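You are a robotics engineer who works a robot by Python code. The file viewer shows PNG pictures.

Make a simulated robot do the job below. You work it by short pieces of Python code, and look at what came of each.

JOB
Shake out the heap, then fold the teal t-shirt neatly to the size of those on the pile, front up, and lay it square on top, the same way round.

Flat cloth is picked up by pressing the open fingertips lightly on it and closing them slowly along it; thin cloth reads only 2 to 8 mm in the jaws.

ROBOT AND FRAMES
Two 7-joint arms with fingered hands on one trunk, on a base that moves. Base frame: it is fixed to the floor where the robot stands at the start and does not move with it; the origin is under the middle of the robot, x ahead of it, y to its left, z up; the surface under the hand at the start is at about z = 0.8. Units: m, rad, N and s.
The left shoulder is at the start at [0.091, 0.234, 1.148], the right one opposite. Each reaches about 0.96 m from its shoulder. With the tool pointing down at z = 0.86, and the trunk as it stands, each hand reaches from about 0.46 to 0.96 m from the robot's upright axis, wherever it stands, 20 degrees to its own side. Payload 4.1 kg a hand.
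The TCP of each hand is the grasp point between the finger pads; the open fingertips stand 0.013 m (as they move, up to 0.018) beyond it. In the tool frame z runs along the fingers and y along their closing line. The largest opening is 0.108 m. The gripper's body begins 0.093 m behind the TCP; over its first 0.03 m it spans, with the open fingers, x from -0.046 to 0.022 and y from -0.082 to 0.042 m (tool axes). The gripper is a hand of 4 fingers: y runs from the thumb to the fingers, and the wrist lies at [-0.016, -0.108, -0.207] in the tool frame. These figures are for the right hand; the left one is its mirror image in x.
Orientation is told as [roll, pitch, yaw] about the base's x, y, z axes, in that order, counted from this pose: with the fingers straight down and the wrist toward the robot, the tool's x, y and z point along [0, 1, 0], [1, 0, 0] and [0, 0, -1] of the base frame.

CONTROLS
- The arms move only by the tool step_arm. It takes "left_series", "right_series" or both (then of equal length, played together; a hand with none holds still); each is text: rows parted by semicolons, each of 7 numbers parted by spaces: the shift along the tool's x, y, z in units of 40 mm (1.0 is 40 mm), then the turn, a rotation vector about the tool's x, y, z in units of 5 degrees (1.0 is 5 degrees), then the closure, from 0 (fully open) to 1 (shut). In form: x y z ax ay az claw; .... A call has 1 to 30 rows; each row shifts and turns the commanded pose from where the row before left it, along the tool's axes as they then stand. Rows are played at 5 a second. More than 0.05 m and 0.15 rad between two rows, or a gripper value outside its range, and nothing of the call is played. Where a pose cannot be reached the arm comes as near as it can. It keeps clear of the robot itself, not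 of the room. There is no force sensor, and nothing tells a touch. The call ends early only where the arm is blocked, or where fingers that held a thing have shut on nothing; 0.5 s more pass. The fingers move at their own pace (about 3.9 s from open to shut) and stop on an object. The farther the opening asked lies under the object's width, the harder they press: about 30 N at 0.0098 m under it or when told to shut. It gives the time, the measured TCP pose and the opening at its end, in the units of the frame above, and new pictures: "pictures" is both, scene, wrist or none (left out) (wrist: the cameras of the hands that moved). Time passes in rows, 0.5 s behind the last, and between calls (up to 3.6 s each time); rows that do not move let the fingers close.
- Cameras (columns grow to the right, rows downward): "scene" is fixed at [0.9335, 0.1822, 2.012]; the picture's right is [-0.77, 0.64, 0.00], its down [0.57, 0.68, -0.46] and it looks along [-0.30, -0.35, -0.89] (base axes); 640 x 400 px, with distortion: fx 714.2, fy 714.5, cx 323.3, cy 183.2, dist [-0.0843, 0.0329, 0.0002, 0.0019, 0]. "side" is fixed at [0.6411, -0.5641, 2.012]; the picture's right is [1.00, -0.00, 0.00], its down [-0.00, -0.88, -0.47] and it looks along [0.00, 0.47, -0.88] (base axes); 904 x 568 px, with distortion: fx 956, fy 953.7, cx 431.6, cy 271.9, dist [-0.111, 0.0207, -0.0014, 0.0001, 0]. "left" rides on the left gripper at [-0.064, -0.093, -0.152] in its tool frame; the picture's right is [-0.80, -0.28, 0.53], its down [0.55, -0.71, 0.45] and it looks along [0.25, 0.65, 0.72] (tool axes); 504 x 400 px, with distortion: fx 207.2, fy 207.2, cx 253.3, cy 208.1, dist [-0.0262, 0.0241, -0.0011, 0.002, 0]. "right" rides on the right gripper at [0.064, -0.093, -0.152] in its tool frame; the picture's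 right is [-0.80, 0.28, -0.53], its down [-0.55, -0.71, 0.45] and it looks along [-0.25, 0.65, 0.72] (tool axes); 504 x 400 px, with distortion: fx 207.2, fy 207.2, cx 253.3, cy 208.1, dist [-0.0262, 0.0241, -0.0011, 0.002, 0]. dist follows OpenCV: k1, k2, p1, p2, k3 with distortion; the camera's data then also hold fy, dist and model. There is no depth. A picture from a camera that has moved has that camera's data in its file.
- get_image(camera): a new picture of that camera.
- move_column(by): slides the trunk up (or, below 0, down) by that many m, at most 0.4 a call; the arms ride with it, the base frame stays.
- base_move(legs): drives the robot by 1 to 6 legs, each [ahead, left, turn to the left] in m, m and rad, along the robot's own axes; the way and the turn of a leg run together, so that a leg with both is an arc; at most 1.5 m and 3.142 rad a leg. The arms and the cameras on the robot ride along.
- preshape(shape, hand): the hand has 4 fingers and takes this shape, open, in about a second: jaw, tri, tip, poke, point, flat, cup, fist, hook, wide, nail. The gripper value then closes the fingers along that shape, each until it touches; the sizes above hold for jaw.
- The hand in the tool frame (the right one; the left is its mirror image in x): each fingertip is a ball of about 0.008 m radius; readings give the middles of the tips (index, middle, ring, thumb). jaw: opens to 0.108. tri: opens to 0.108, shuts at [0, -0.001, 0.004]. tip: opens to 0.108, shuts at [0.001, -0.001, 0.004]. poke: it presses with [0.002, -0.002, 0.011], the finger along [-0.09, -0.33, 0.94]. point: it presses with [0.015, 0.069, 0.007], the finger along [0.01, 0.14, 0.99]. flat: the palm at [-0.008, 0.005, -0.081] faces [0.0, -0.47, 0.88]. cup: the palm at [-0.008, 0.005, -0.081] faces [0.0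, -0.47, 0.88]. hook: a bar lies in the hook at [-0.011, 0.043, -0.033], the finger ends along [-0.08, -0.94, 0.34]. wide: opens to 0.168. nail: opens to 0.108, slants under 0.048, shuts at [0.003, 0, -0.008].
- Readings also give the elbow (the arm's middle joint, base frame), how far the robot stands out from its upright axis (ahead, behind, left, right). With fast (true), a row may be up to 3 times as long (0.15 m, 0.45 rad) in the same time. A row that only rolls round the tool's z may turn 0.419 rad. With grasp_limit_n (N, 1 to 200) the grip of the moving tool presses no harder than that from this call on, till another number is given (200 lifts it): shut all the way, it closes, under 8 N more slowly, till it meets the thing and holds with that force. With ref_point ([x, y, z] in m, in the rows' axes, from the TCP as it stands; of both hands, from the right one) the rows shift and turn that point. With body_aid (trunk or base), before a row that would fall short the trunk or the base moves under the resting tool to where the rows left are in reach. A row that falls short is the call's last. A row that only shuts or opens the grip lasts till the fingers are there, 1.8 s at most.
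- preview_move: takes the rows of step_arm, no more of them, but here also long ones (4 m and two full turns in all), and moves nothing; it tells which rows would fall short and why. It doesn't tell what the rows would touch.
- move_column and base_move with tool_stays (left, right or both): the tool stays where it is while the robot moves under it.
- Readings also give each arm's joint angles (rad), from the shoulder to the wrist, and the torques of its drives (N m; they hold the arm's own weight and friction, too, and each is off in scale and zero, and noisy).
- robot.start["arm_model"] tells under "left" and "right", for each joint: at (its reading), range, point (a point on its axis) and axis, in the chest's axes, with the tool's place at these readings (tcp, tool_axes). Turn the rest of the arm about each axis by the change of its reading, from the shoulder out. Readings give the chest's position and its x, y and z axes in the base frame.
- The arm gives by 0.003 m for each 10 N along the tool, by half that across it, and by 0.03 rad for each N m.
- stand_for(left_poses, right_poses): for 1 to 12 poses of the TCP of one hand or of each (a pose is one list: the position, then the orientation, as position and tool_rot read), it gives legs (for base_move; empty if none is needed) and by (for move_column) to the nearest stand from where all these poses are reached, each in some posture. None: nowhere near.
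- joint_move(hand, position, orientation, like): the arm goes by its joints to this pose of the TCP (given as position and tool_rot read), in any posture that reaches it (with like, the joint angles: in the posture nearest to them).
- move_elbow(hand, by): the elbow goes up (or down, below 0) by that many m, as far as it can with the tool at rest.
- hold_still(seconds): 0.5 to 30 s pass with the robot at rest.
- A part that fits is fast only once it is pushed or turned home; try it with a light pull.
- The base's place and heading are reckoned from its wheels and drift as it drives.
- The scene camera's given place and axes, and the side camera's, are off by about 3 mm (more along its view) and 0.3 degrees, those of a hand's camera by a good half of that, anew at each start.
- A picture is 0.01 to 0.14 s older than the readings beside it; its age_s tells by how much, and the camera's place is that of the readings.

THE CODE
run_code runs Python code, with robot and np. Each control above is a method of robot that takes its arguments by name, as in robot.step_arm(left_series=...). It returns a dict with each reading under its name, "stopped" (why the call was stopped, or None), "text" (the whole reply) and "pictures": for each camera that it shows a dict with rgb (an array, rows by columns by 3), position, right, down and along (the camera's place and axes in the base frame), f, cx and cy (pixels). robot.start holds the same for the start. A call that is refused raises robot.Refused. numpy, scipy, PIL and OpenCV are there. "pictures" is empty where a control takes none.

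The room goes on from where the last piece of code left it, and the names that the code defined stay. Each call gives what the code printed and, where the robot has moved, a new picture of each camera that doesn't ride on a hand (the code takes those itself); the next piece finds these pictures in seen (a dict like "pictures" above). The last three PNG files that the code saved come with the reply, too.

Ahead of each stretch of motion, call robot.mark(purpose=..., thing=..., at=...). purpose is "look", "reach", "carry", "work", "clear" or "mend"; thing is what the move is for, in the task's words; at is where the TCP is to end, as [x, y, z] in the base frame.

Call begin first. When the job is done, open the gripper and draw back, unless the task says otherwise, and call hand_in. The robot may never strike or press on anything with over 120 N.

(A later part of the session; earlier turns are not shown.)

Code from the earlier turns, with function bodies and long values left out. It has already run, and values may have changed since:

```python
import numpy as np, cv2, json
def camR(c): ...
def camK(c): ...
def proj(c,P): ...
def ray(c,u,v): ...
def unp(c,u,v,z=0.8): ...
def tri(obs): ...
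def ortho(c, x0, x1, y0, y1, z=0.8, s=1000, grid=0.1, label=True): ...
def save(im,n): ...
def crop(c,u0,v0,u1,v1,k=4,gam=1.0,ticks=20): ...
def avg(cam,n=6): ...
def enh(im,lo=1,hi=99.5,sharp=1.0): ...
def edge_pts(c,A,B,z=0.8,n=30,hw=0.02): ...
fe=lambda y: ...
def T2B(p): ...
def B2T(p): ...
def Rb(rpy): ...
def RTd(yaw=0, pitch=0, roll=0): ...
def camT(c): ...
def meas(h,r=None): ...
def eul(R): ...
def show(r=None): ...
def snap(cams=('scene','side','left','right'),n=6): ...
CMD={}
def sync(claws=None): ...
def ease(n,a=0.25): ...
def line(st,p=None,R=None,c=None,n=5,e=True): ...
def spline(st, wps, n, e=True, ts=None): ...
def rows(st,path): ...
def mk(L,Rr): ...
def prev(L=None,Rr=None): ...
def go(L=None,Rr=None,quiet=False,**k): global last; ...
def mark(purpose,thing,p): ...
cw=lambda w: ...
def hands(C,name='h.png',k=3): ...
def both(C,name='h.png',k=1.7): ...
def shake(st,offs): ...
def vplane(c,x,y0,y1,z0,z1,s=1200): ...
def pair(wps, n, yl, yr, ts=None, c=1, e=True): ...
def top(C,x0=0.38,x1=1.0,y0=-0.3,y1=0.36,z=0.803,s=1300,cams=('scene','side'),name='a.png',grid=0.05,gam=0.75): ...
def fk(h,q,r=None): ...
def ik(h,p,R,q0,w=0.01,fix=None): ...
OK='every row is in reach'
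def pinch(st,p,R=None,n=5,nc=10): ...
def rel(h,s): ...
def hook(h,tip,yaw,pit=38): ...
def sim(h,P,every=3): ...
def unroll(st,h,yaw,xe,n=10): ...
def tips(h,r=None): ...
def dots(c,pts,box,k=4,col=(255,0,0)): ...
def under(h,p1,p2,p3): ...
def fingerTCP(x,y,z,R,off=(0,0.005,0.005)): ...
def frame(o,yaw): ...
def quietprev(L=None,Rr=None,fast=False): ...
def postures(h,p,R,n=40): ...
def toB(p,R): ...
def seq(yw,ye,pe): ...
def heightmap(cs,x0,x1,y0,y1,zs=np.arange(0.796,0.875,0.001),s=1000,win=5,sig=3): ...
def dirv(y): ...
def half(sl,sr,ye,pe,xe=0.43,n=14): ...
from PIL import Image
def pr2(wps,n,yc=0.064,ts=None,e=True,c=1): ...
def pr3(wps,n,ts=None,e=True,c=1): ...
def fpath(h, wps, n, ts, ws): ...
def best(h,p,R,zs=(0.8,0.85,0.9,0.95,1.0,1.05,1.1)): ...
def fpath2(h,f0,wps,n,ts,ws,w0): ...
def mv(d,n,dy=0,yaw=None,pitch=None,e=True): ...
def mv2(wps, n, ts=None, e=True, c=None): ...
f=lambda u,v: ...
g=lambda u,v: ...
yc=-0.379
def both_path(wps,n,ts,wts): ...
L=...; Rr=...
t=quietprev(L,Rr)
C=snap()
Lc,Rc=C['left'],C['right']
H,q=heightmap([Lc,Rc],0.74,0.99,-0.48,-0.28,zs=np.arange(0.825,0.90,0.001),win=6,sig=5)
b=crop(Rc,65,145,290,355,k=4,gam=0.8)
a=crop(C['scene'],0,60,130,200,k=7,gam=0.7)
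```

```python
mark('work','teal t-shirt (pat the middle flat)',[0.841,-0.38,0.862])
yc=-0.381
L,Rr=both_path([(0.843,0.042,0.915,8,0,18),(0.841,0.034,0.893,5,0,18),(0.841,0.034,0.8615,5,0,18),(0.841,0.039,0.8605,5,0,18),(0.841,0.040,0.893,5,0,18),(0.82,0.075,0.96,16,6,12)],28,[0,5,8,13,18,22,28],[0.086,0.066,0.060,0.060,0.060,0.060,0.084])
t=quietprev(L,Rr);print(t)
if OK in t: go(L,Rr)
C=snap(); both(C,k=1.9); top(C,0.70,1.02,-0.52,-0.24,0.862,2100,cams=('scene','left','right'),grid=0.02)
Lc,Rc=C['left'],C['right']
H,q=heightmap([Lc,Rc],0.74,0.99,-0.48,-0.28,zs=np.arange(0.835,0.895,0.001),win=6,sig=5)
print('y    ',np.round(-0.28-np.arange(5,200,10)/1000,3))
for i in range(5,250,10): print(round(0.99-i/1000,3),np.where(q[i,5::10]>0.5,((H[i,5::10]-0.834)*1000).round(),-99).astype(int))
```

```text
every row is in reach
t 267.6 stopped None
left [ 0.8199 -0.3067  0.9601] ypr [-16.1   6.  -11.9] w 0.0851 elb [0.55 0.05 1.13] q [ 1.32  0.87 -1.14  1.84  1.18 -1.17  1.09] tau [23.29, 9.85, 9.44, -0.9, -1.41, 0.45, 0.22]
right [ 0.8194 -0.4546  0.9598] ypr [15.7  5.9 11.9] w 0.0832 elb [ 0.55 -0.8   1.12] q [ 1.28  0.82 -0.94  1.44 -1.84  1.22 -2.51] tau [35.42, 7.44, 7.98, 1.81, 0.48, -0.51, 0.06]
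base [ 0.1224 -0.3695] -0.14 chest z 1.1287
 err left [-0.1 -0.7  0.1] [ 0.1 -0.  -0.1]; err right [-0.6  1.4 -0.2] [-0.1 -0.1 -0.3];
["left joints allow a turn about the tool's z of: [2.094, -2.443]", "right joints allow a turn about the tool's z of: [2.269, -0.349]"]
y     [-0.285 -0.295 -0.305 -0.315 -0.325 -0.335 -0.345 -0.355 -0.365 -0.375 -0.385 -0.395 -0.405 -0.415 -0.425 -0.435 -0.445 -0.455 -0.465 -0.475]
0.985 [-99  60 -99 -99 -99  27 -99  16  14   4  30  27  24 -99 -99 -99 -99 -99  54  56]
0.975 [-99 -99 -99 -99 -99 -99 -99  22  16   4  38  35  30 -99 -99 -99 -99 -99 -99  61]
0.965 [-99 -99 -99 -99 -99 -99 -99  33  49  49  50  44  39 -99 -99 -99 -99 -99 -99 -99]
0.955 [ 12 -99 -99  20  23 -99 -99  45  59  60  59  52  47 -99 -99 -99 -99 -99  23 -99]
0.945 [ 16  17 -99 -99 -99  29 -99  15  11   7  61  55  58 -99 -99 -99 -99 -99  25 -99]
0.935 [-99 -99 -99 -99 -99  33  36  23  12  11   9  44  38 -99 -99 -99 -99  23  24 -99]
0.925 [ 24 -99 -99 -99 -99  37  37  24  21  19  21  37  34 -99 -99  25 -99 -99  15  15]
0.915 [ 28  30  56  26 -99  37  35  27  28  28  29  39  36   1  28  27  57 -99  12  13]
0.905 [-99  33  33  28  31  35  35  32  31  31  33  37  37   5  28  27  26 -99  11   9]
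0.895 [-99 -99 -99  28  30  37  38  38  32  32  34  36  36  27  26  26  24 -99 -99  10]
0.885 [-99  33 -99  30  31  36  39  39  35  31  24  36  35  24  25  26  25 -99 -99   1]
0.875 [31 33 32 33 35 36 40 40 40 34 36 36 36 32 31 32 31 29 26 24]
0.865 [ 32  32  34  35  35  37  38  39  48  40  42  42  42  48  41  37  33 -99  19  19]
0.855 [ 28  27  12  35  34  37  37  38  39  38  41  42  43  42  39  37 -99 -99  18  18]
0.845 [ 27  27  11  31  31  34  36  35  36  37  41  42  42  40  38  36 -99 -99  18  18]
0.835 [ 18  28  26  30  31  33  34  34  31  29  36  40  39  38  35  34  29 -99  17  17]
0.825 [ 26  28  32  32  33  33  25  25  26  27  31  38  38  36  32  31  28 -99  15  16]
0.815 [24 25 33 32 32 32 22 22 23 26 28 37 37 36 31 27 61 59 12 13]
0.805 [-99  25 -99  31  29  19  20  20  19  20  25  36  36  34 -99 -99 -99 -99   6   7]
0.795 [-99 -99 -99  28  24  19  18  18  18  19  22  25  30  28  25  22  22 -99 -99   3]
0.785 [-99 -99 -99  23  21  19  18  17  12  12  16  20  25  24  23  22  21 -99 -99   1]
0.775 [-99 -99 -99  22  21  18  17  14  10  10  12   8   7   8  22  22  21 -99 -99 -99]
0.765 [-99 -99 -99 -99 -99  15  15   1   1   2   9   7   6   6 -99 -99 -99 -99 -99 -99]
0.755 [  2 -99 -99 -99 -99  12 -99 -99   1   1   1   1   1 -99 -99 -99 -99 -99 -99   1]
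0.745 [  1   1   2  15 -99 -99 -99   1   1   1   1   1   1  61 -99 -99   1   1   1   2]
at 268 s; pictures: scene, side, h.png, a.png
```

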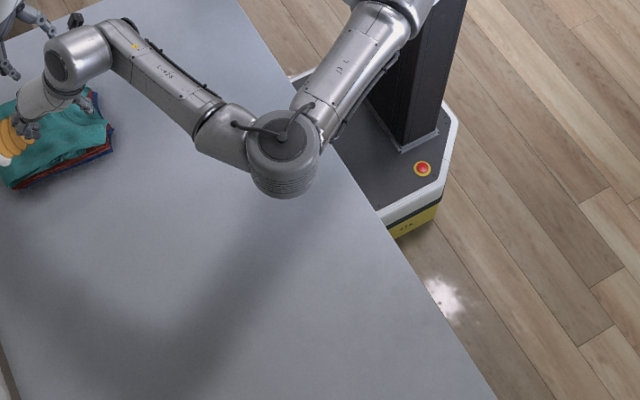

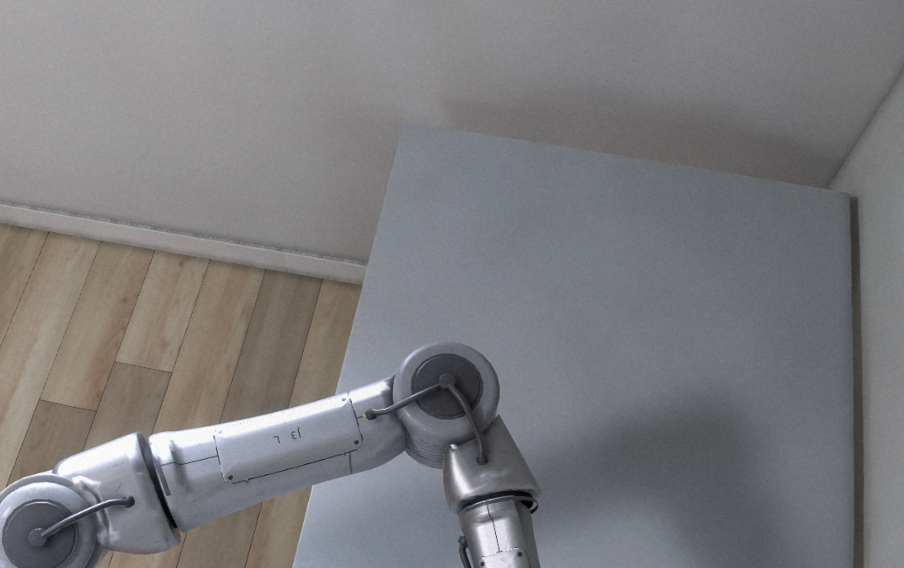

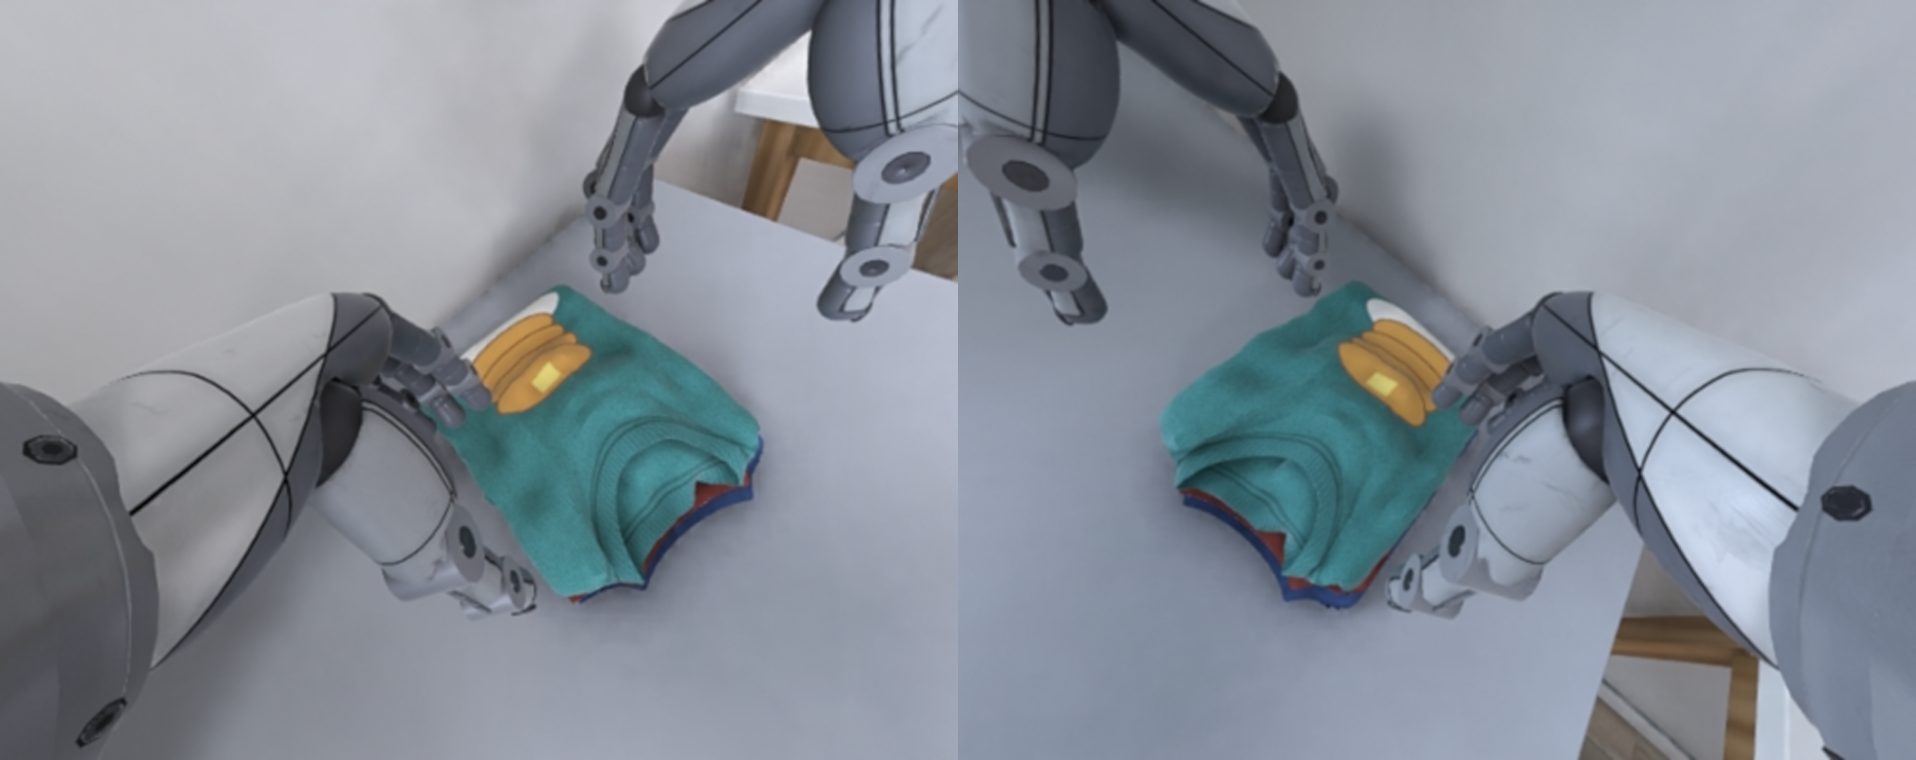

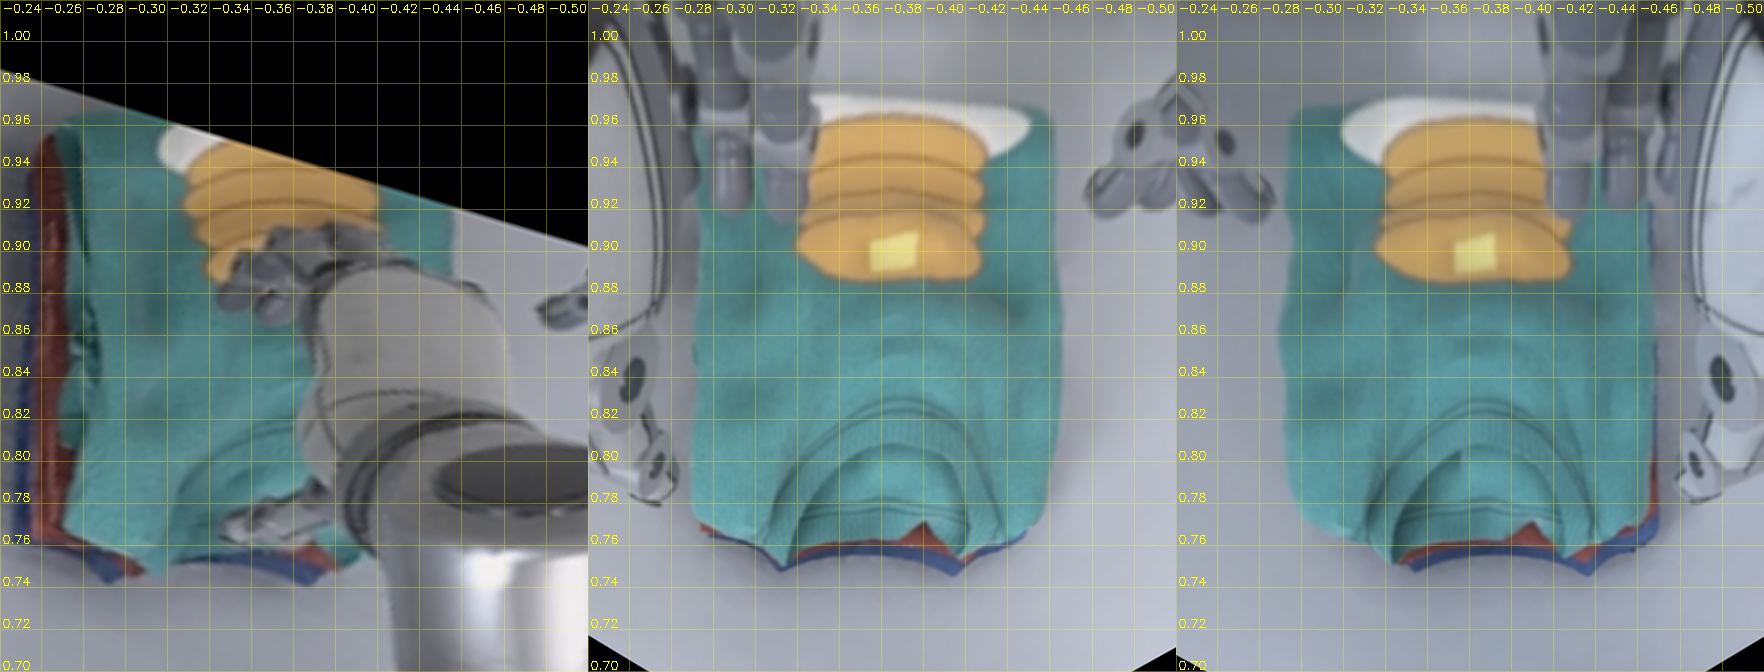

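```python
mark('work','teal t-shirt (press the last lump flat)',[0.84,-0.372,0.859])
n=28;ts=[0,6,11,16,18,22,28];wts=[0.084,0.055,0.032,0.030,0.030,0.030,0.054]
ws=np.interp(np.arange(n)+1,ts,wts);PP=[]
for h,s,x,y in (('left',1,0.845,-0.340),('right',-1,0.830,-0.404)):
    R_=RTd(-s*10,0,-s*18)
    P=spline(CMD[h],[([x-0.003,y+s*0.006,0.925],RTd(-s*11,1,-s*17),0),([x,y,0.888],R_,0),([x,y,0.859],R_,0),([x,y,0.859],R_,0),([x,y,0.893],R_,0),([0.80,-0.38+s*0.085,0.965],RTd(-s*18,6,-s*10),0)],n,False,ts)
    PP.append([(p,R,float(cw(w))) for (p,R,_),w in zip(P,ws)])
t=quietprev(*PP);print(t)
if OK in t: go(*PP)
C=snap(); both(C,k=1.9); top(C,0.70,1.02,-0.52,-0.24,0.862,2100,cams=('scene','left','right'),grid=0.02)
Lc,Rc=C['left'],C['right']
H,q=heightmap([Lc,Rc],0.74,0.99,-0.48,-0.28,zs=np.arange(0.838,0.89,0.001),win=6,sig=5)
print('y    ',np.round(-0.28-np.arange(5,200,10)/1000,3))
for i in range(5,250,10): print(round(0.99-i/1000,3),np.where(q[i,5::10]>0.5,((H[i,5::10]-0.834)*1000).round(),-99).astype(int))
```

```text
every row is in reach
t 273.9 stopped None
left [ 0.7995 -0.2959  0.9645] ypr [-18.1   5.9 -10.1] w 0.0536 elb [0.54 0.07 1.14] q [ 1.33  0.92 -1.15  1.92  1.18 -1.18  1.09] tau [23.22, 9.42, 9.34, -1.5, -1.31, 0.45, 0.18]
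right [ 0.7993 -0.4635  0.9645] ypr [18.   6.1 10.1] w 0.0532 elb [ 0.54 -0.81  1.12] q [ 1.27  0.86 -0.93  1.51 -1.83  1.24 -2.52] tau [34.17, 7.31, 7.9, 2.05, 0.56, -0.51, 0.0]
base [ 0.1224 -0.3695] -0.14 chest z 1.1318
 err left [-0.5 -0.9 -0.5] [-0.1 -0.1 -0.1]; err right [-0.7  1.5 -0.5] [0.  0.2 0. ];
["left joints allow a turn about the tool's z of: [2.269, -2.618]", "right joints allow a turn about the tool's z of: [2.443, -0.349]"]
y     [-0.285 -0.295 -0.305 -0.315 -0.325 -0.335 -0.345 -0.355 -0.365 -0.375 -0.385 -0.395 -0.405 -0.415 -0.425 -0.435 -0.445 -0.455 -0.465 -0.475]
0.985 [-99 -99 -99 -99  11 -99 -99  14   5  45  46  47  46 -99 -99  10  10 -99  38  38]
0.975 [-99   4   4 -99 -99 -99 -99  19   9   6  37  37  50 -99 -99  20 -99 -99 -99  41]
0.965 [-99   4 -99 -99 -99 -99  26  25  49  47  48  46  38  32 -99  30 -99 -99  20  20]
0.955 [ 27  30 -99 -99 -99 -99  30  27  56  56  55  52  43  38 -99 -99 -99 -99  24  44]
0.945 [-99  35  37 -99 -99 -99  50  24  27  56  56  52  42  30 -99 -99 -99 -99  27  48]
0.935 [-99 -99  40 -99 -99  56  26  26  29  10  19  48  36  33  33 -99 -99  33 -99  56]
0.925 [-99 -99  42 -99  54  30  28  27  33  21  26  37  35  35  36 -99 -99 -99 -99 -99]
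0.915 [-99 -99 -99 -99  52  34  32  29  29  28  32  40  38  37  39 -99 -99 -99 -99  38]
0.905 [-99  30  32 -99 -99  35  35  32  30  30  34  38  39  34  30 -99 -99  31  30 -99]
0.895 [-99  31  31 -99 -99  35  35  35  31  30  35  37  37  31  30 -99 -99  32  32   7]
0.885 [-99  32  32 -99 -99  36  37  38  32  29  27  34  33  31  29 -99  47 -99 -99  14]
0.875 [-99  33  33  16  25  37  37  39  36  30  31  32  35  34  30  24 -99  29  23  19]
0.865 [ 27  31  32  33  33  33  33  43  45  36  36  36  38  49  32  31  29 -99  14  15]
0.855 [ 24 -99 -99  34  54  33  33  32  56  24  31  37  39  38  33  31  30 -99  14  15]
0.845 [ 10 -99 -99  31  29 -99  33  31  26  26  29  36  39  38  35  32  32  30  13  14]
0.835 [ 11 -99   9  29  29  30  31  27  26  26  30  35  36  37  34  33  33 -99  14  15]
0.825 [  5   9  33  31  31  31  29  23  21  23  27  33  33  33  32  32  32 -99  14  15]
0.815 [  4 -99 -99  32  31  31  21  19  20  22  26  33  32  30  29  29  29 -99  11  12]
0.805 [-99 -99 -99  31  28  28  18  17  17  18  21  27  28  29  27  26  26  49 -99   9]
0.795 [-99  24 -99  28  25  19  17  15  15  16  19  25  24  22  23  23  23 -99 -99   6]
0.785 [-99 -99 -99  24  22  21  17  15  13  12  13  21  22  20  20  22  22 -99 -99   4]
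0.775 [-99 -99 -99  22  22  19  17  14  10  10  12  18   9  19  21  23  23 -99 -99 -99]
0.765 [-99 -99 -99 -99  20  16  16   6   4   4   9   9   8   9  51 -99 -99 -99 -99 -99]
0.755 [ 18 -99 -99 -99 -99  13 -99   4   4   4   4   4   4   8 -99 -99 -99 -99 -99   4]
0.745 [  4   7   4  10 -99  12  19   4   4   4   4   4   4 -99 -99 -99 -99   4   4   4]
at 274 s; pictures: scene, side, h.png, a.png
```

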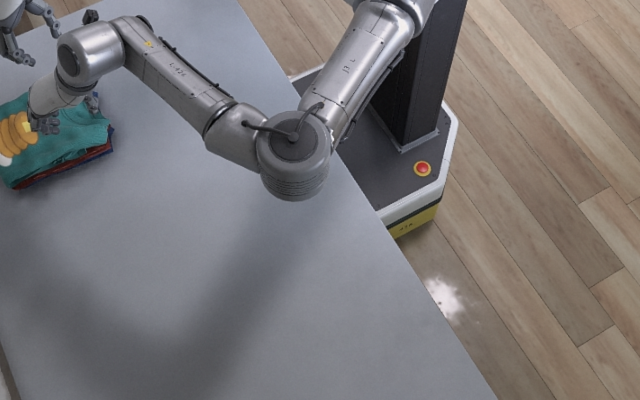

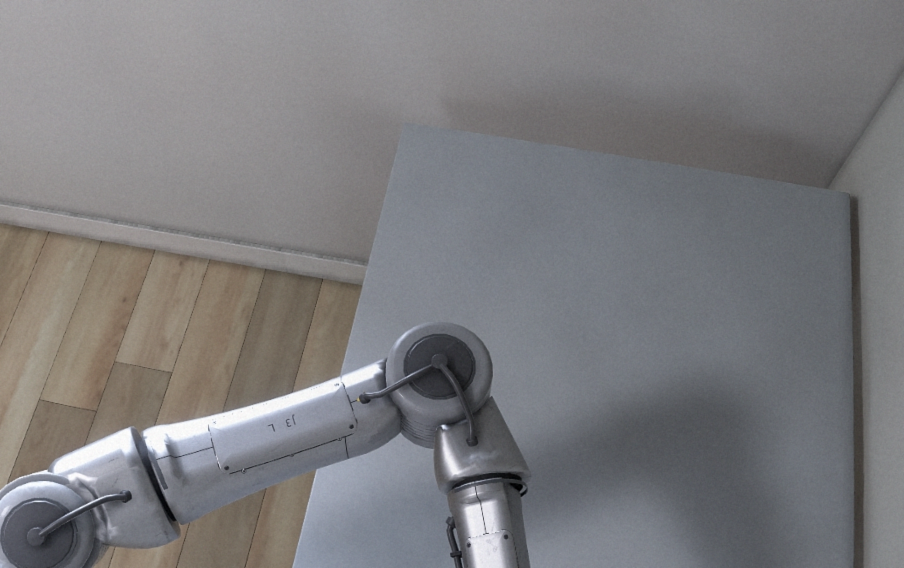

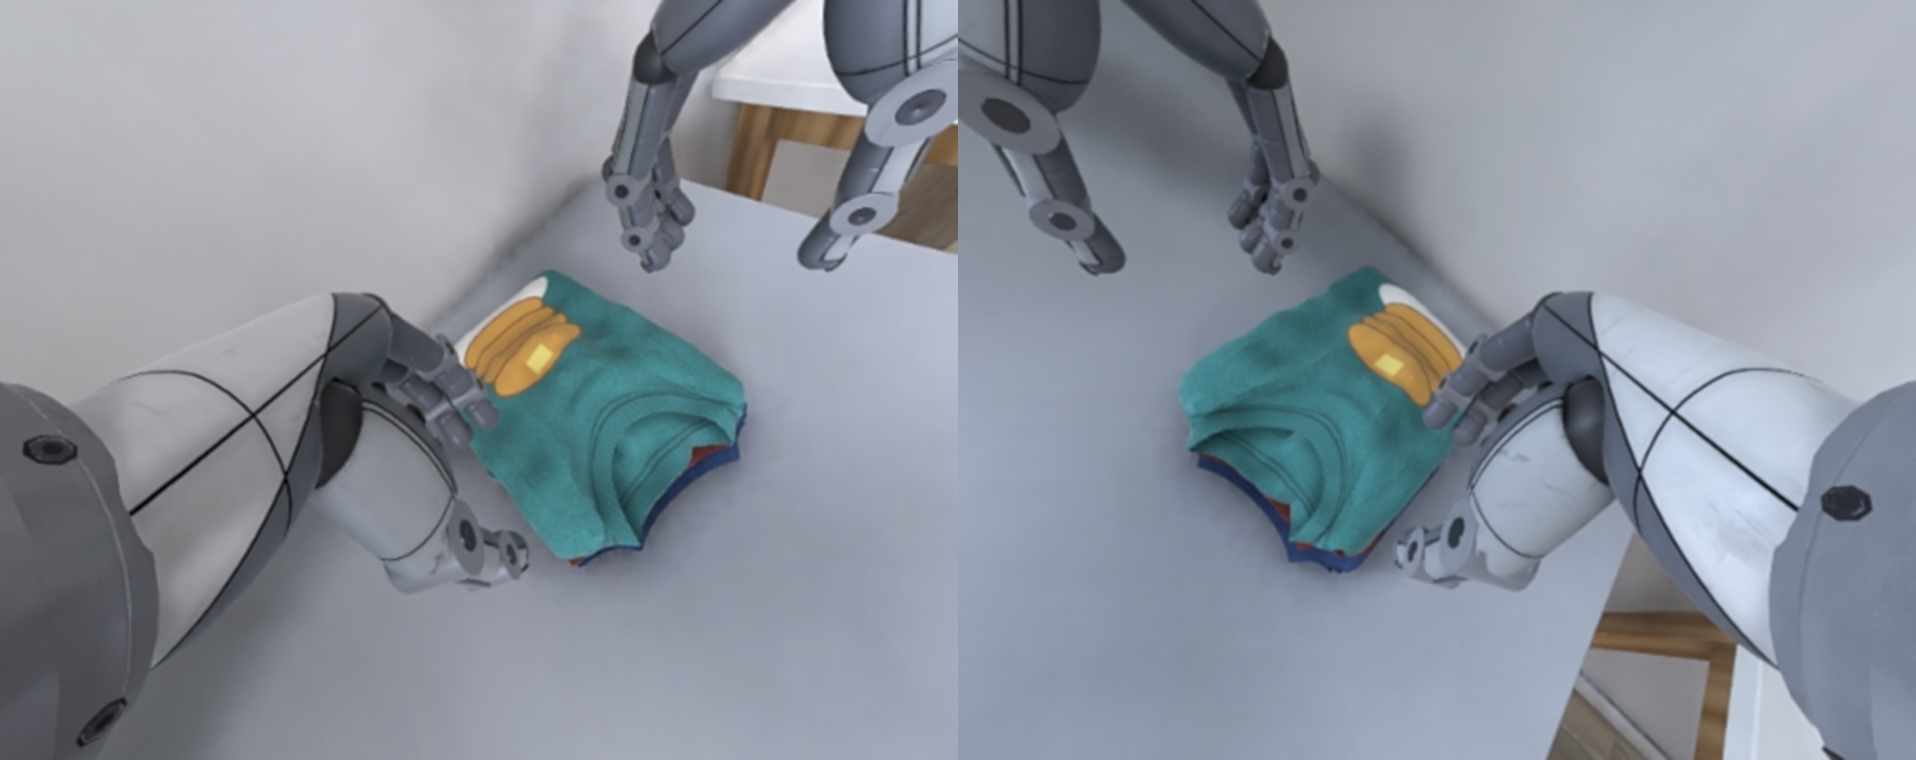

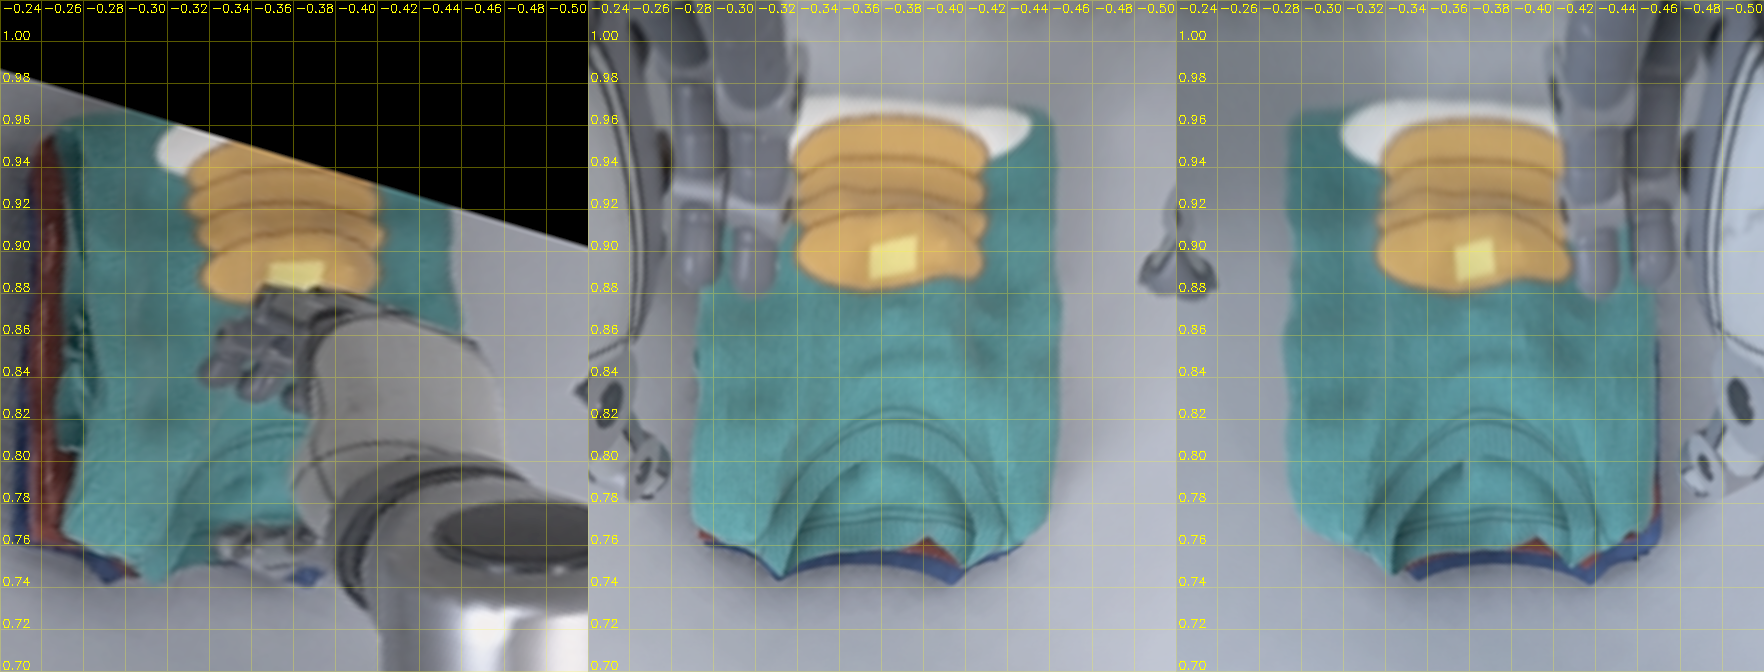

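```python
mark('clear','teal t-shirt (draw both hands back)',[0.66,-0.375,1.03])
n=14
L,Rr=mv2([(0.66,-0.375,1.03,0.16,22,0,0)],n,c=0)
cs=np.linspace(CMD['left'][2],0,n+1)[1:]
L=[(p,R,float(k)) for (p,R,_),k in zip(L,cs)];Rr=[(p,R,float(k)) for (p,R,_),k in zip(Rr,cs)]
t=quietprev(L,Rr);print(t)
if OK in t: go(L,Rr)
C=snap(); both(C,k=1.9); top(C,0.70,1.02,-0.52,-0.24,0.858,2100,cams=('scene','left','right'),grid=0.02)
```

```text
every row is in reach
t 277.2 stopped None
left [ 0.6595 -0.2156  1.0297] ypr [-22.    0.2  -0. ] w 0.1044 elb [0.45 0.16 1.2 ] q [ 1.34  1.29 -1.07  2.48  1.17 -1.29  1.19] tau [16.55, 7.69, 7.15, -3.23, -1.49, 0.23, 0.07]
right [ 0.6591 -0.5337  1.0296] ypr [21.6 -0.2 -0.1] w 0.1036 elb [ 0.46 -0.9   1.18] q [ 1.28  1.21 -0.84  2.09 -1.82  1.35 -2.35] tau [24.65, 6.06, 7.76, -1.09, 0.16, -0.49, -0.03]
base [ 0.1224 -0.3695] -0.14 chest z 1.1304
 err left [-0.5 -0.6 -0.3] [ 0.1  0.2 -0. ]; err right [-0.9  1.3 -0.4] [-0.  -0.2 -0.4];
["left joints allow a turn about the tool's z of: [4.014, -1.745]", "right joints allow a turn about the tool's z of: [5.934, -0.349]"]
at 277 s; pictures: scene, side, h.png, a.png
```

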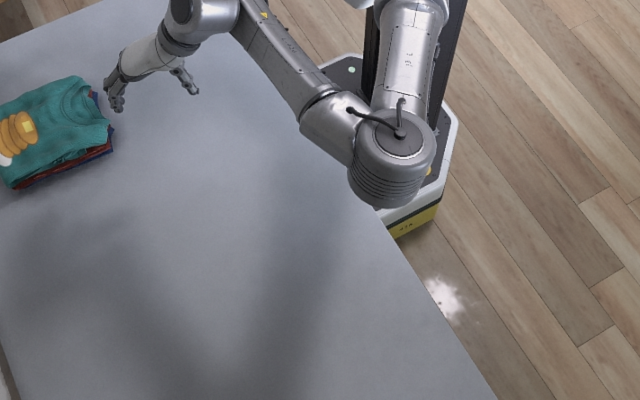

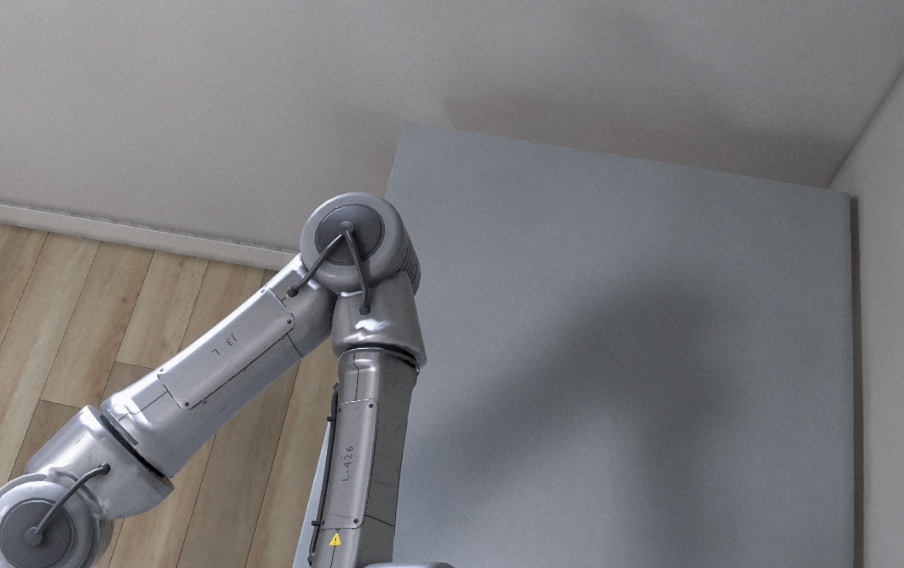

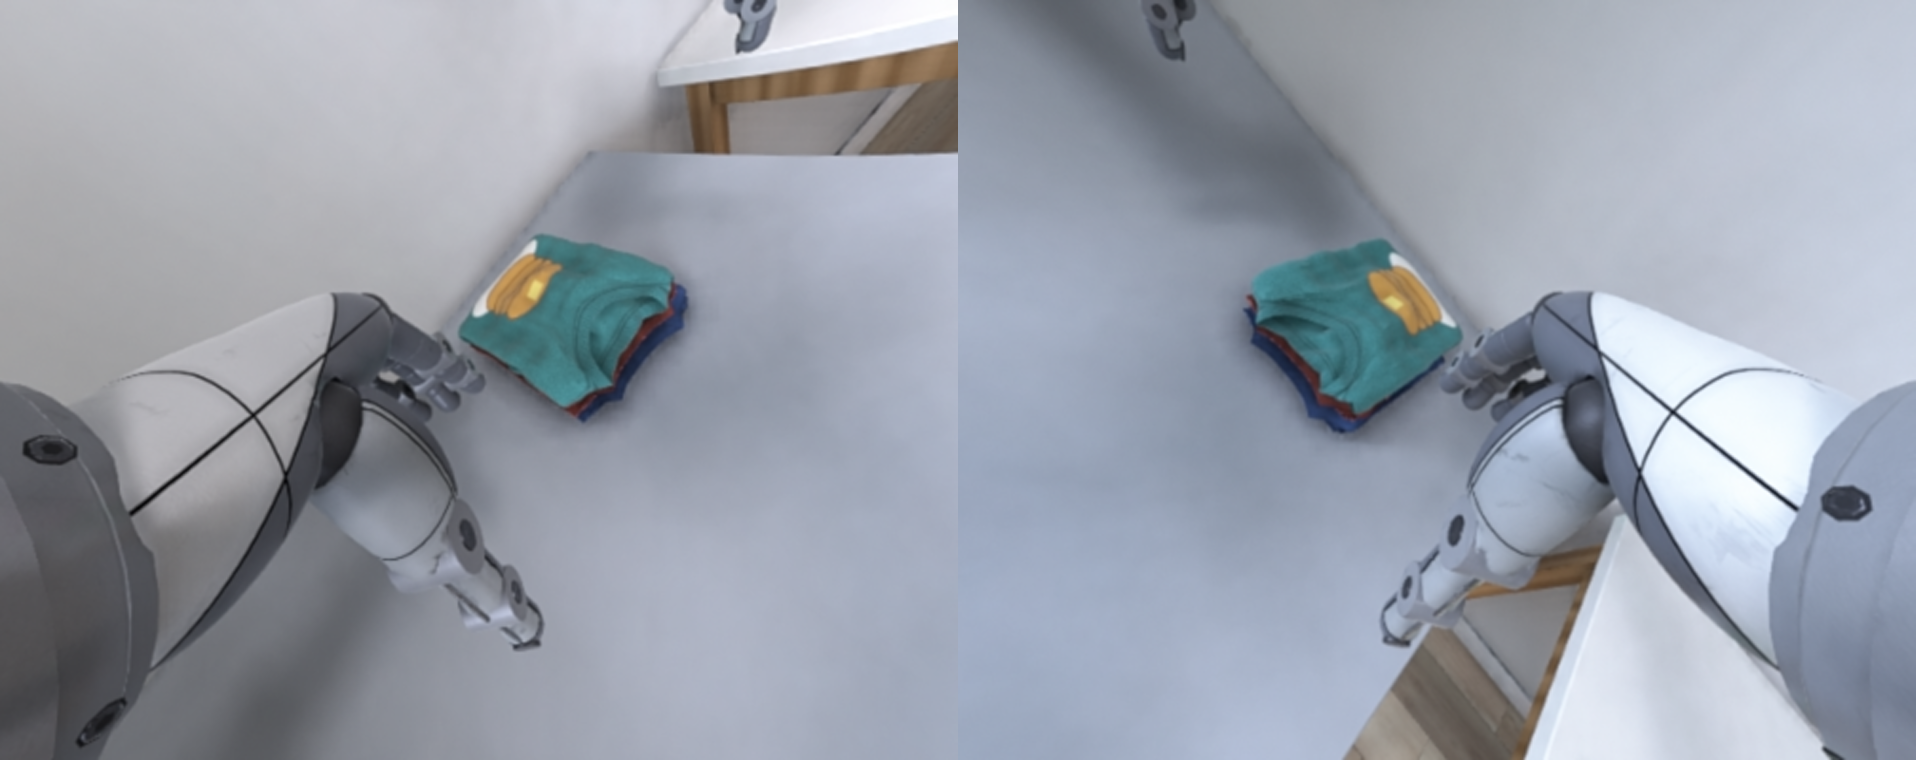

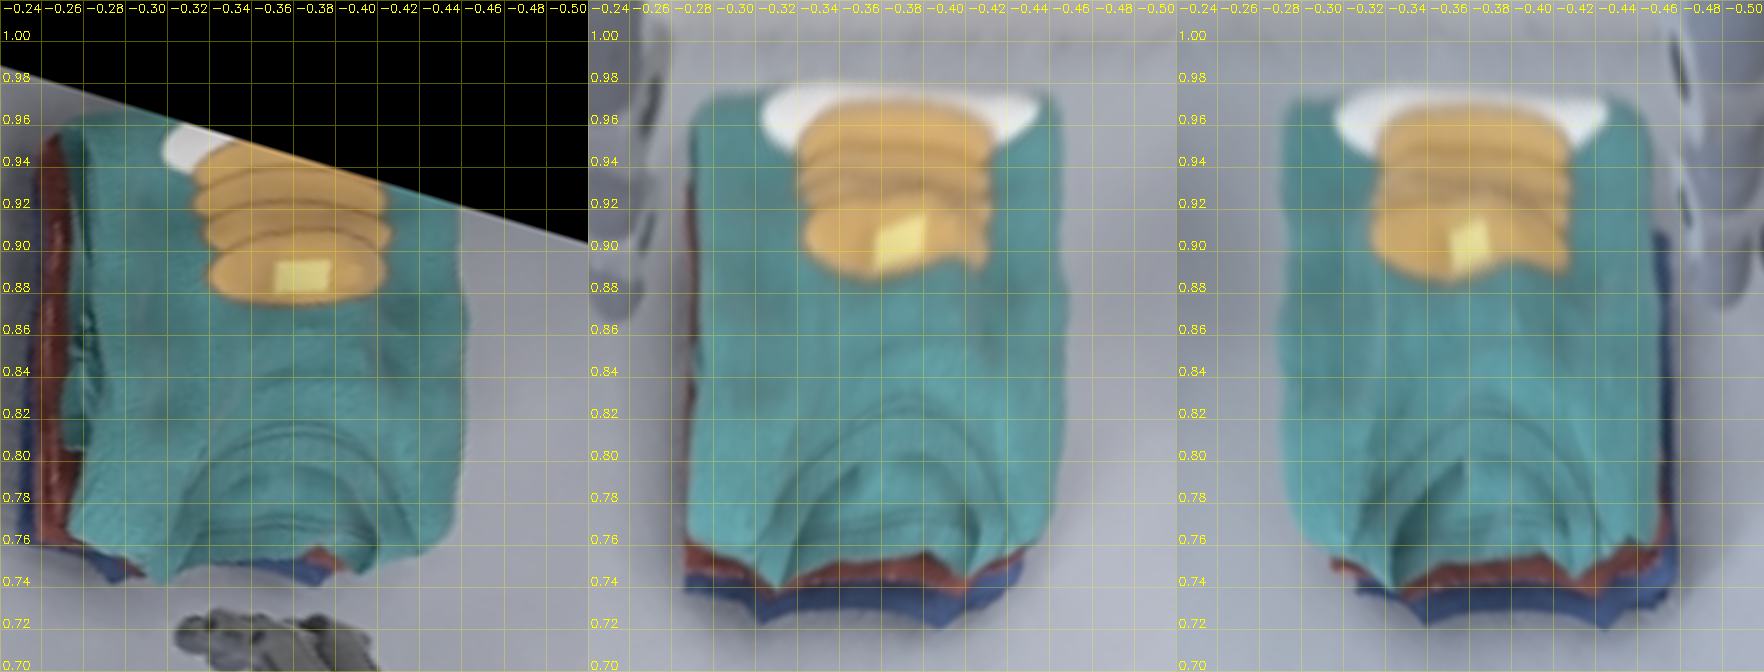

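Request:
hand_in()

```text
Handed in.
```

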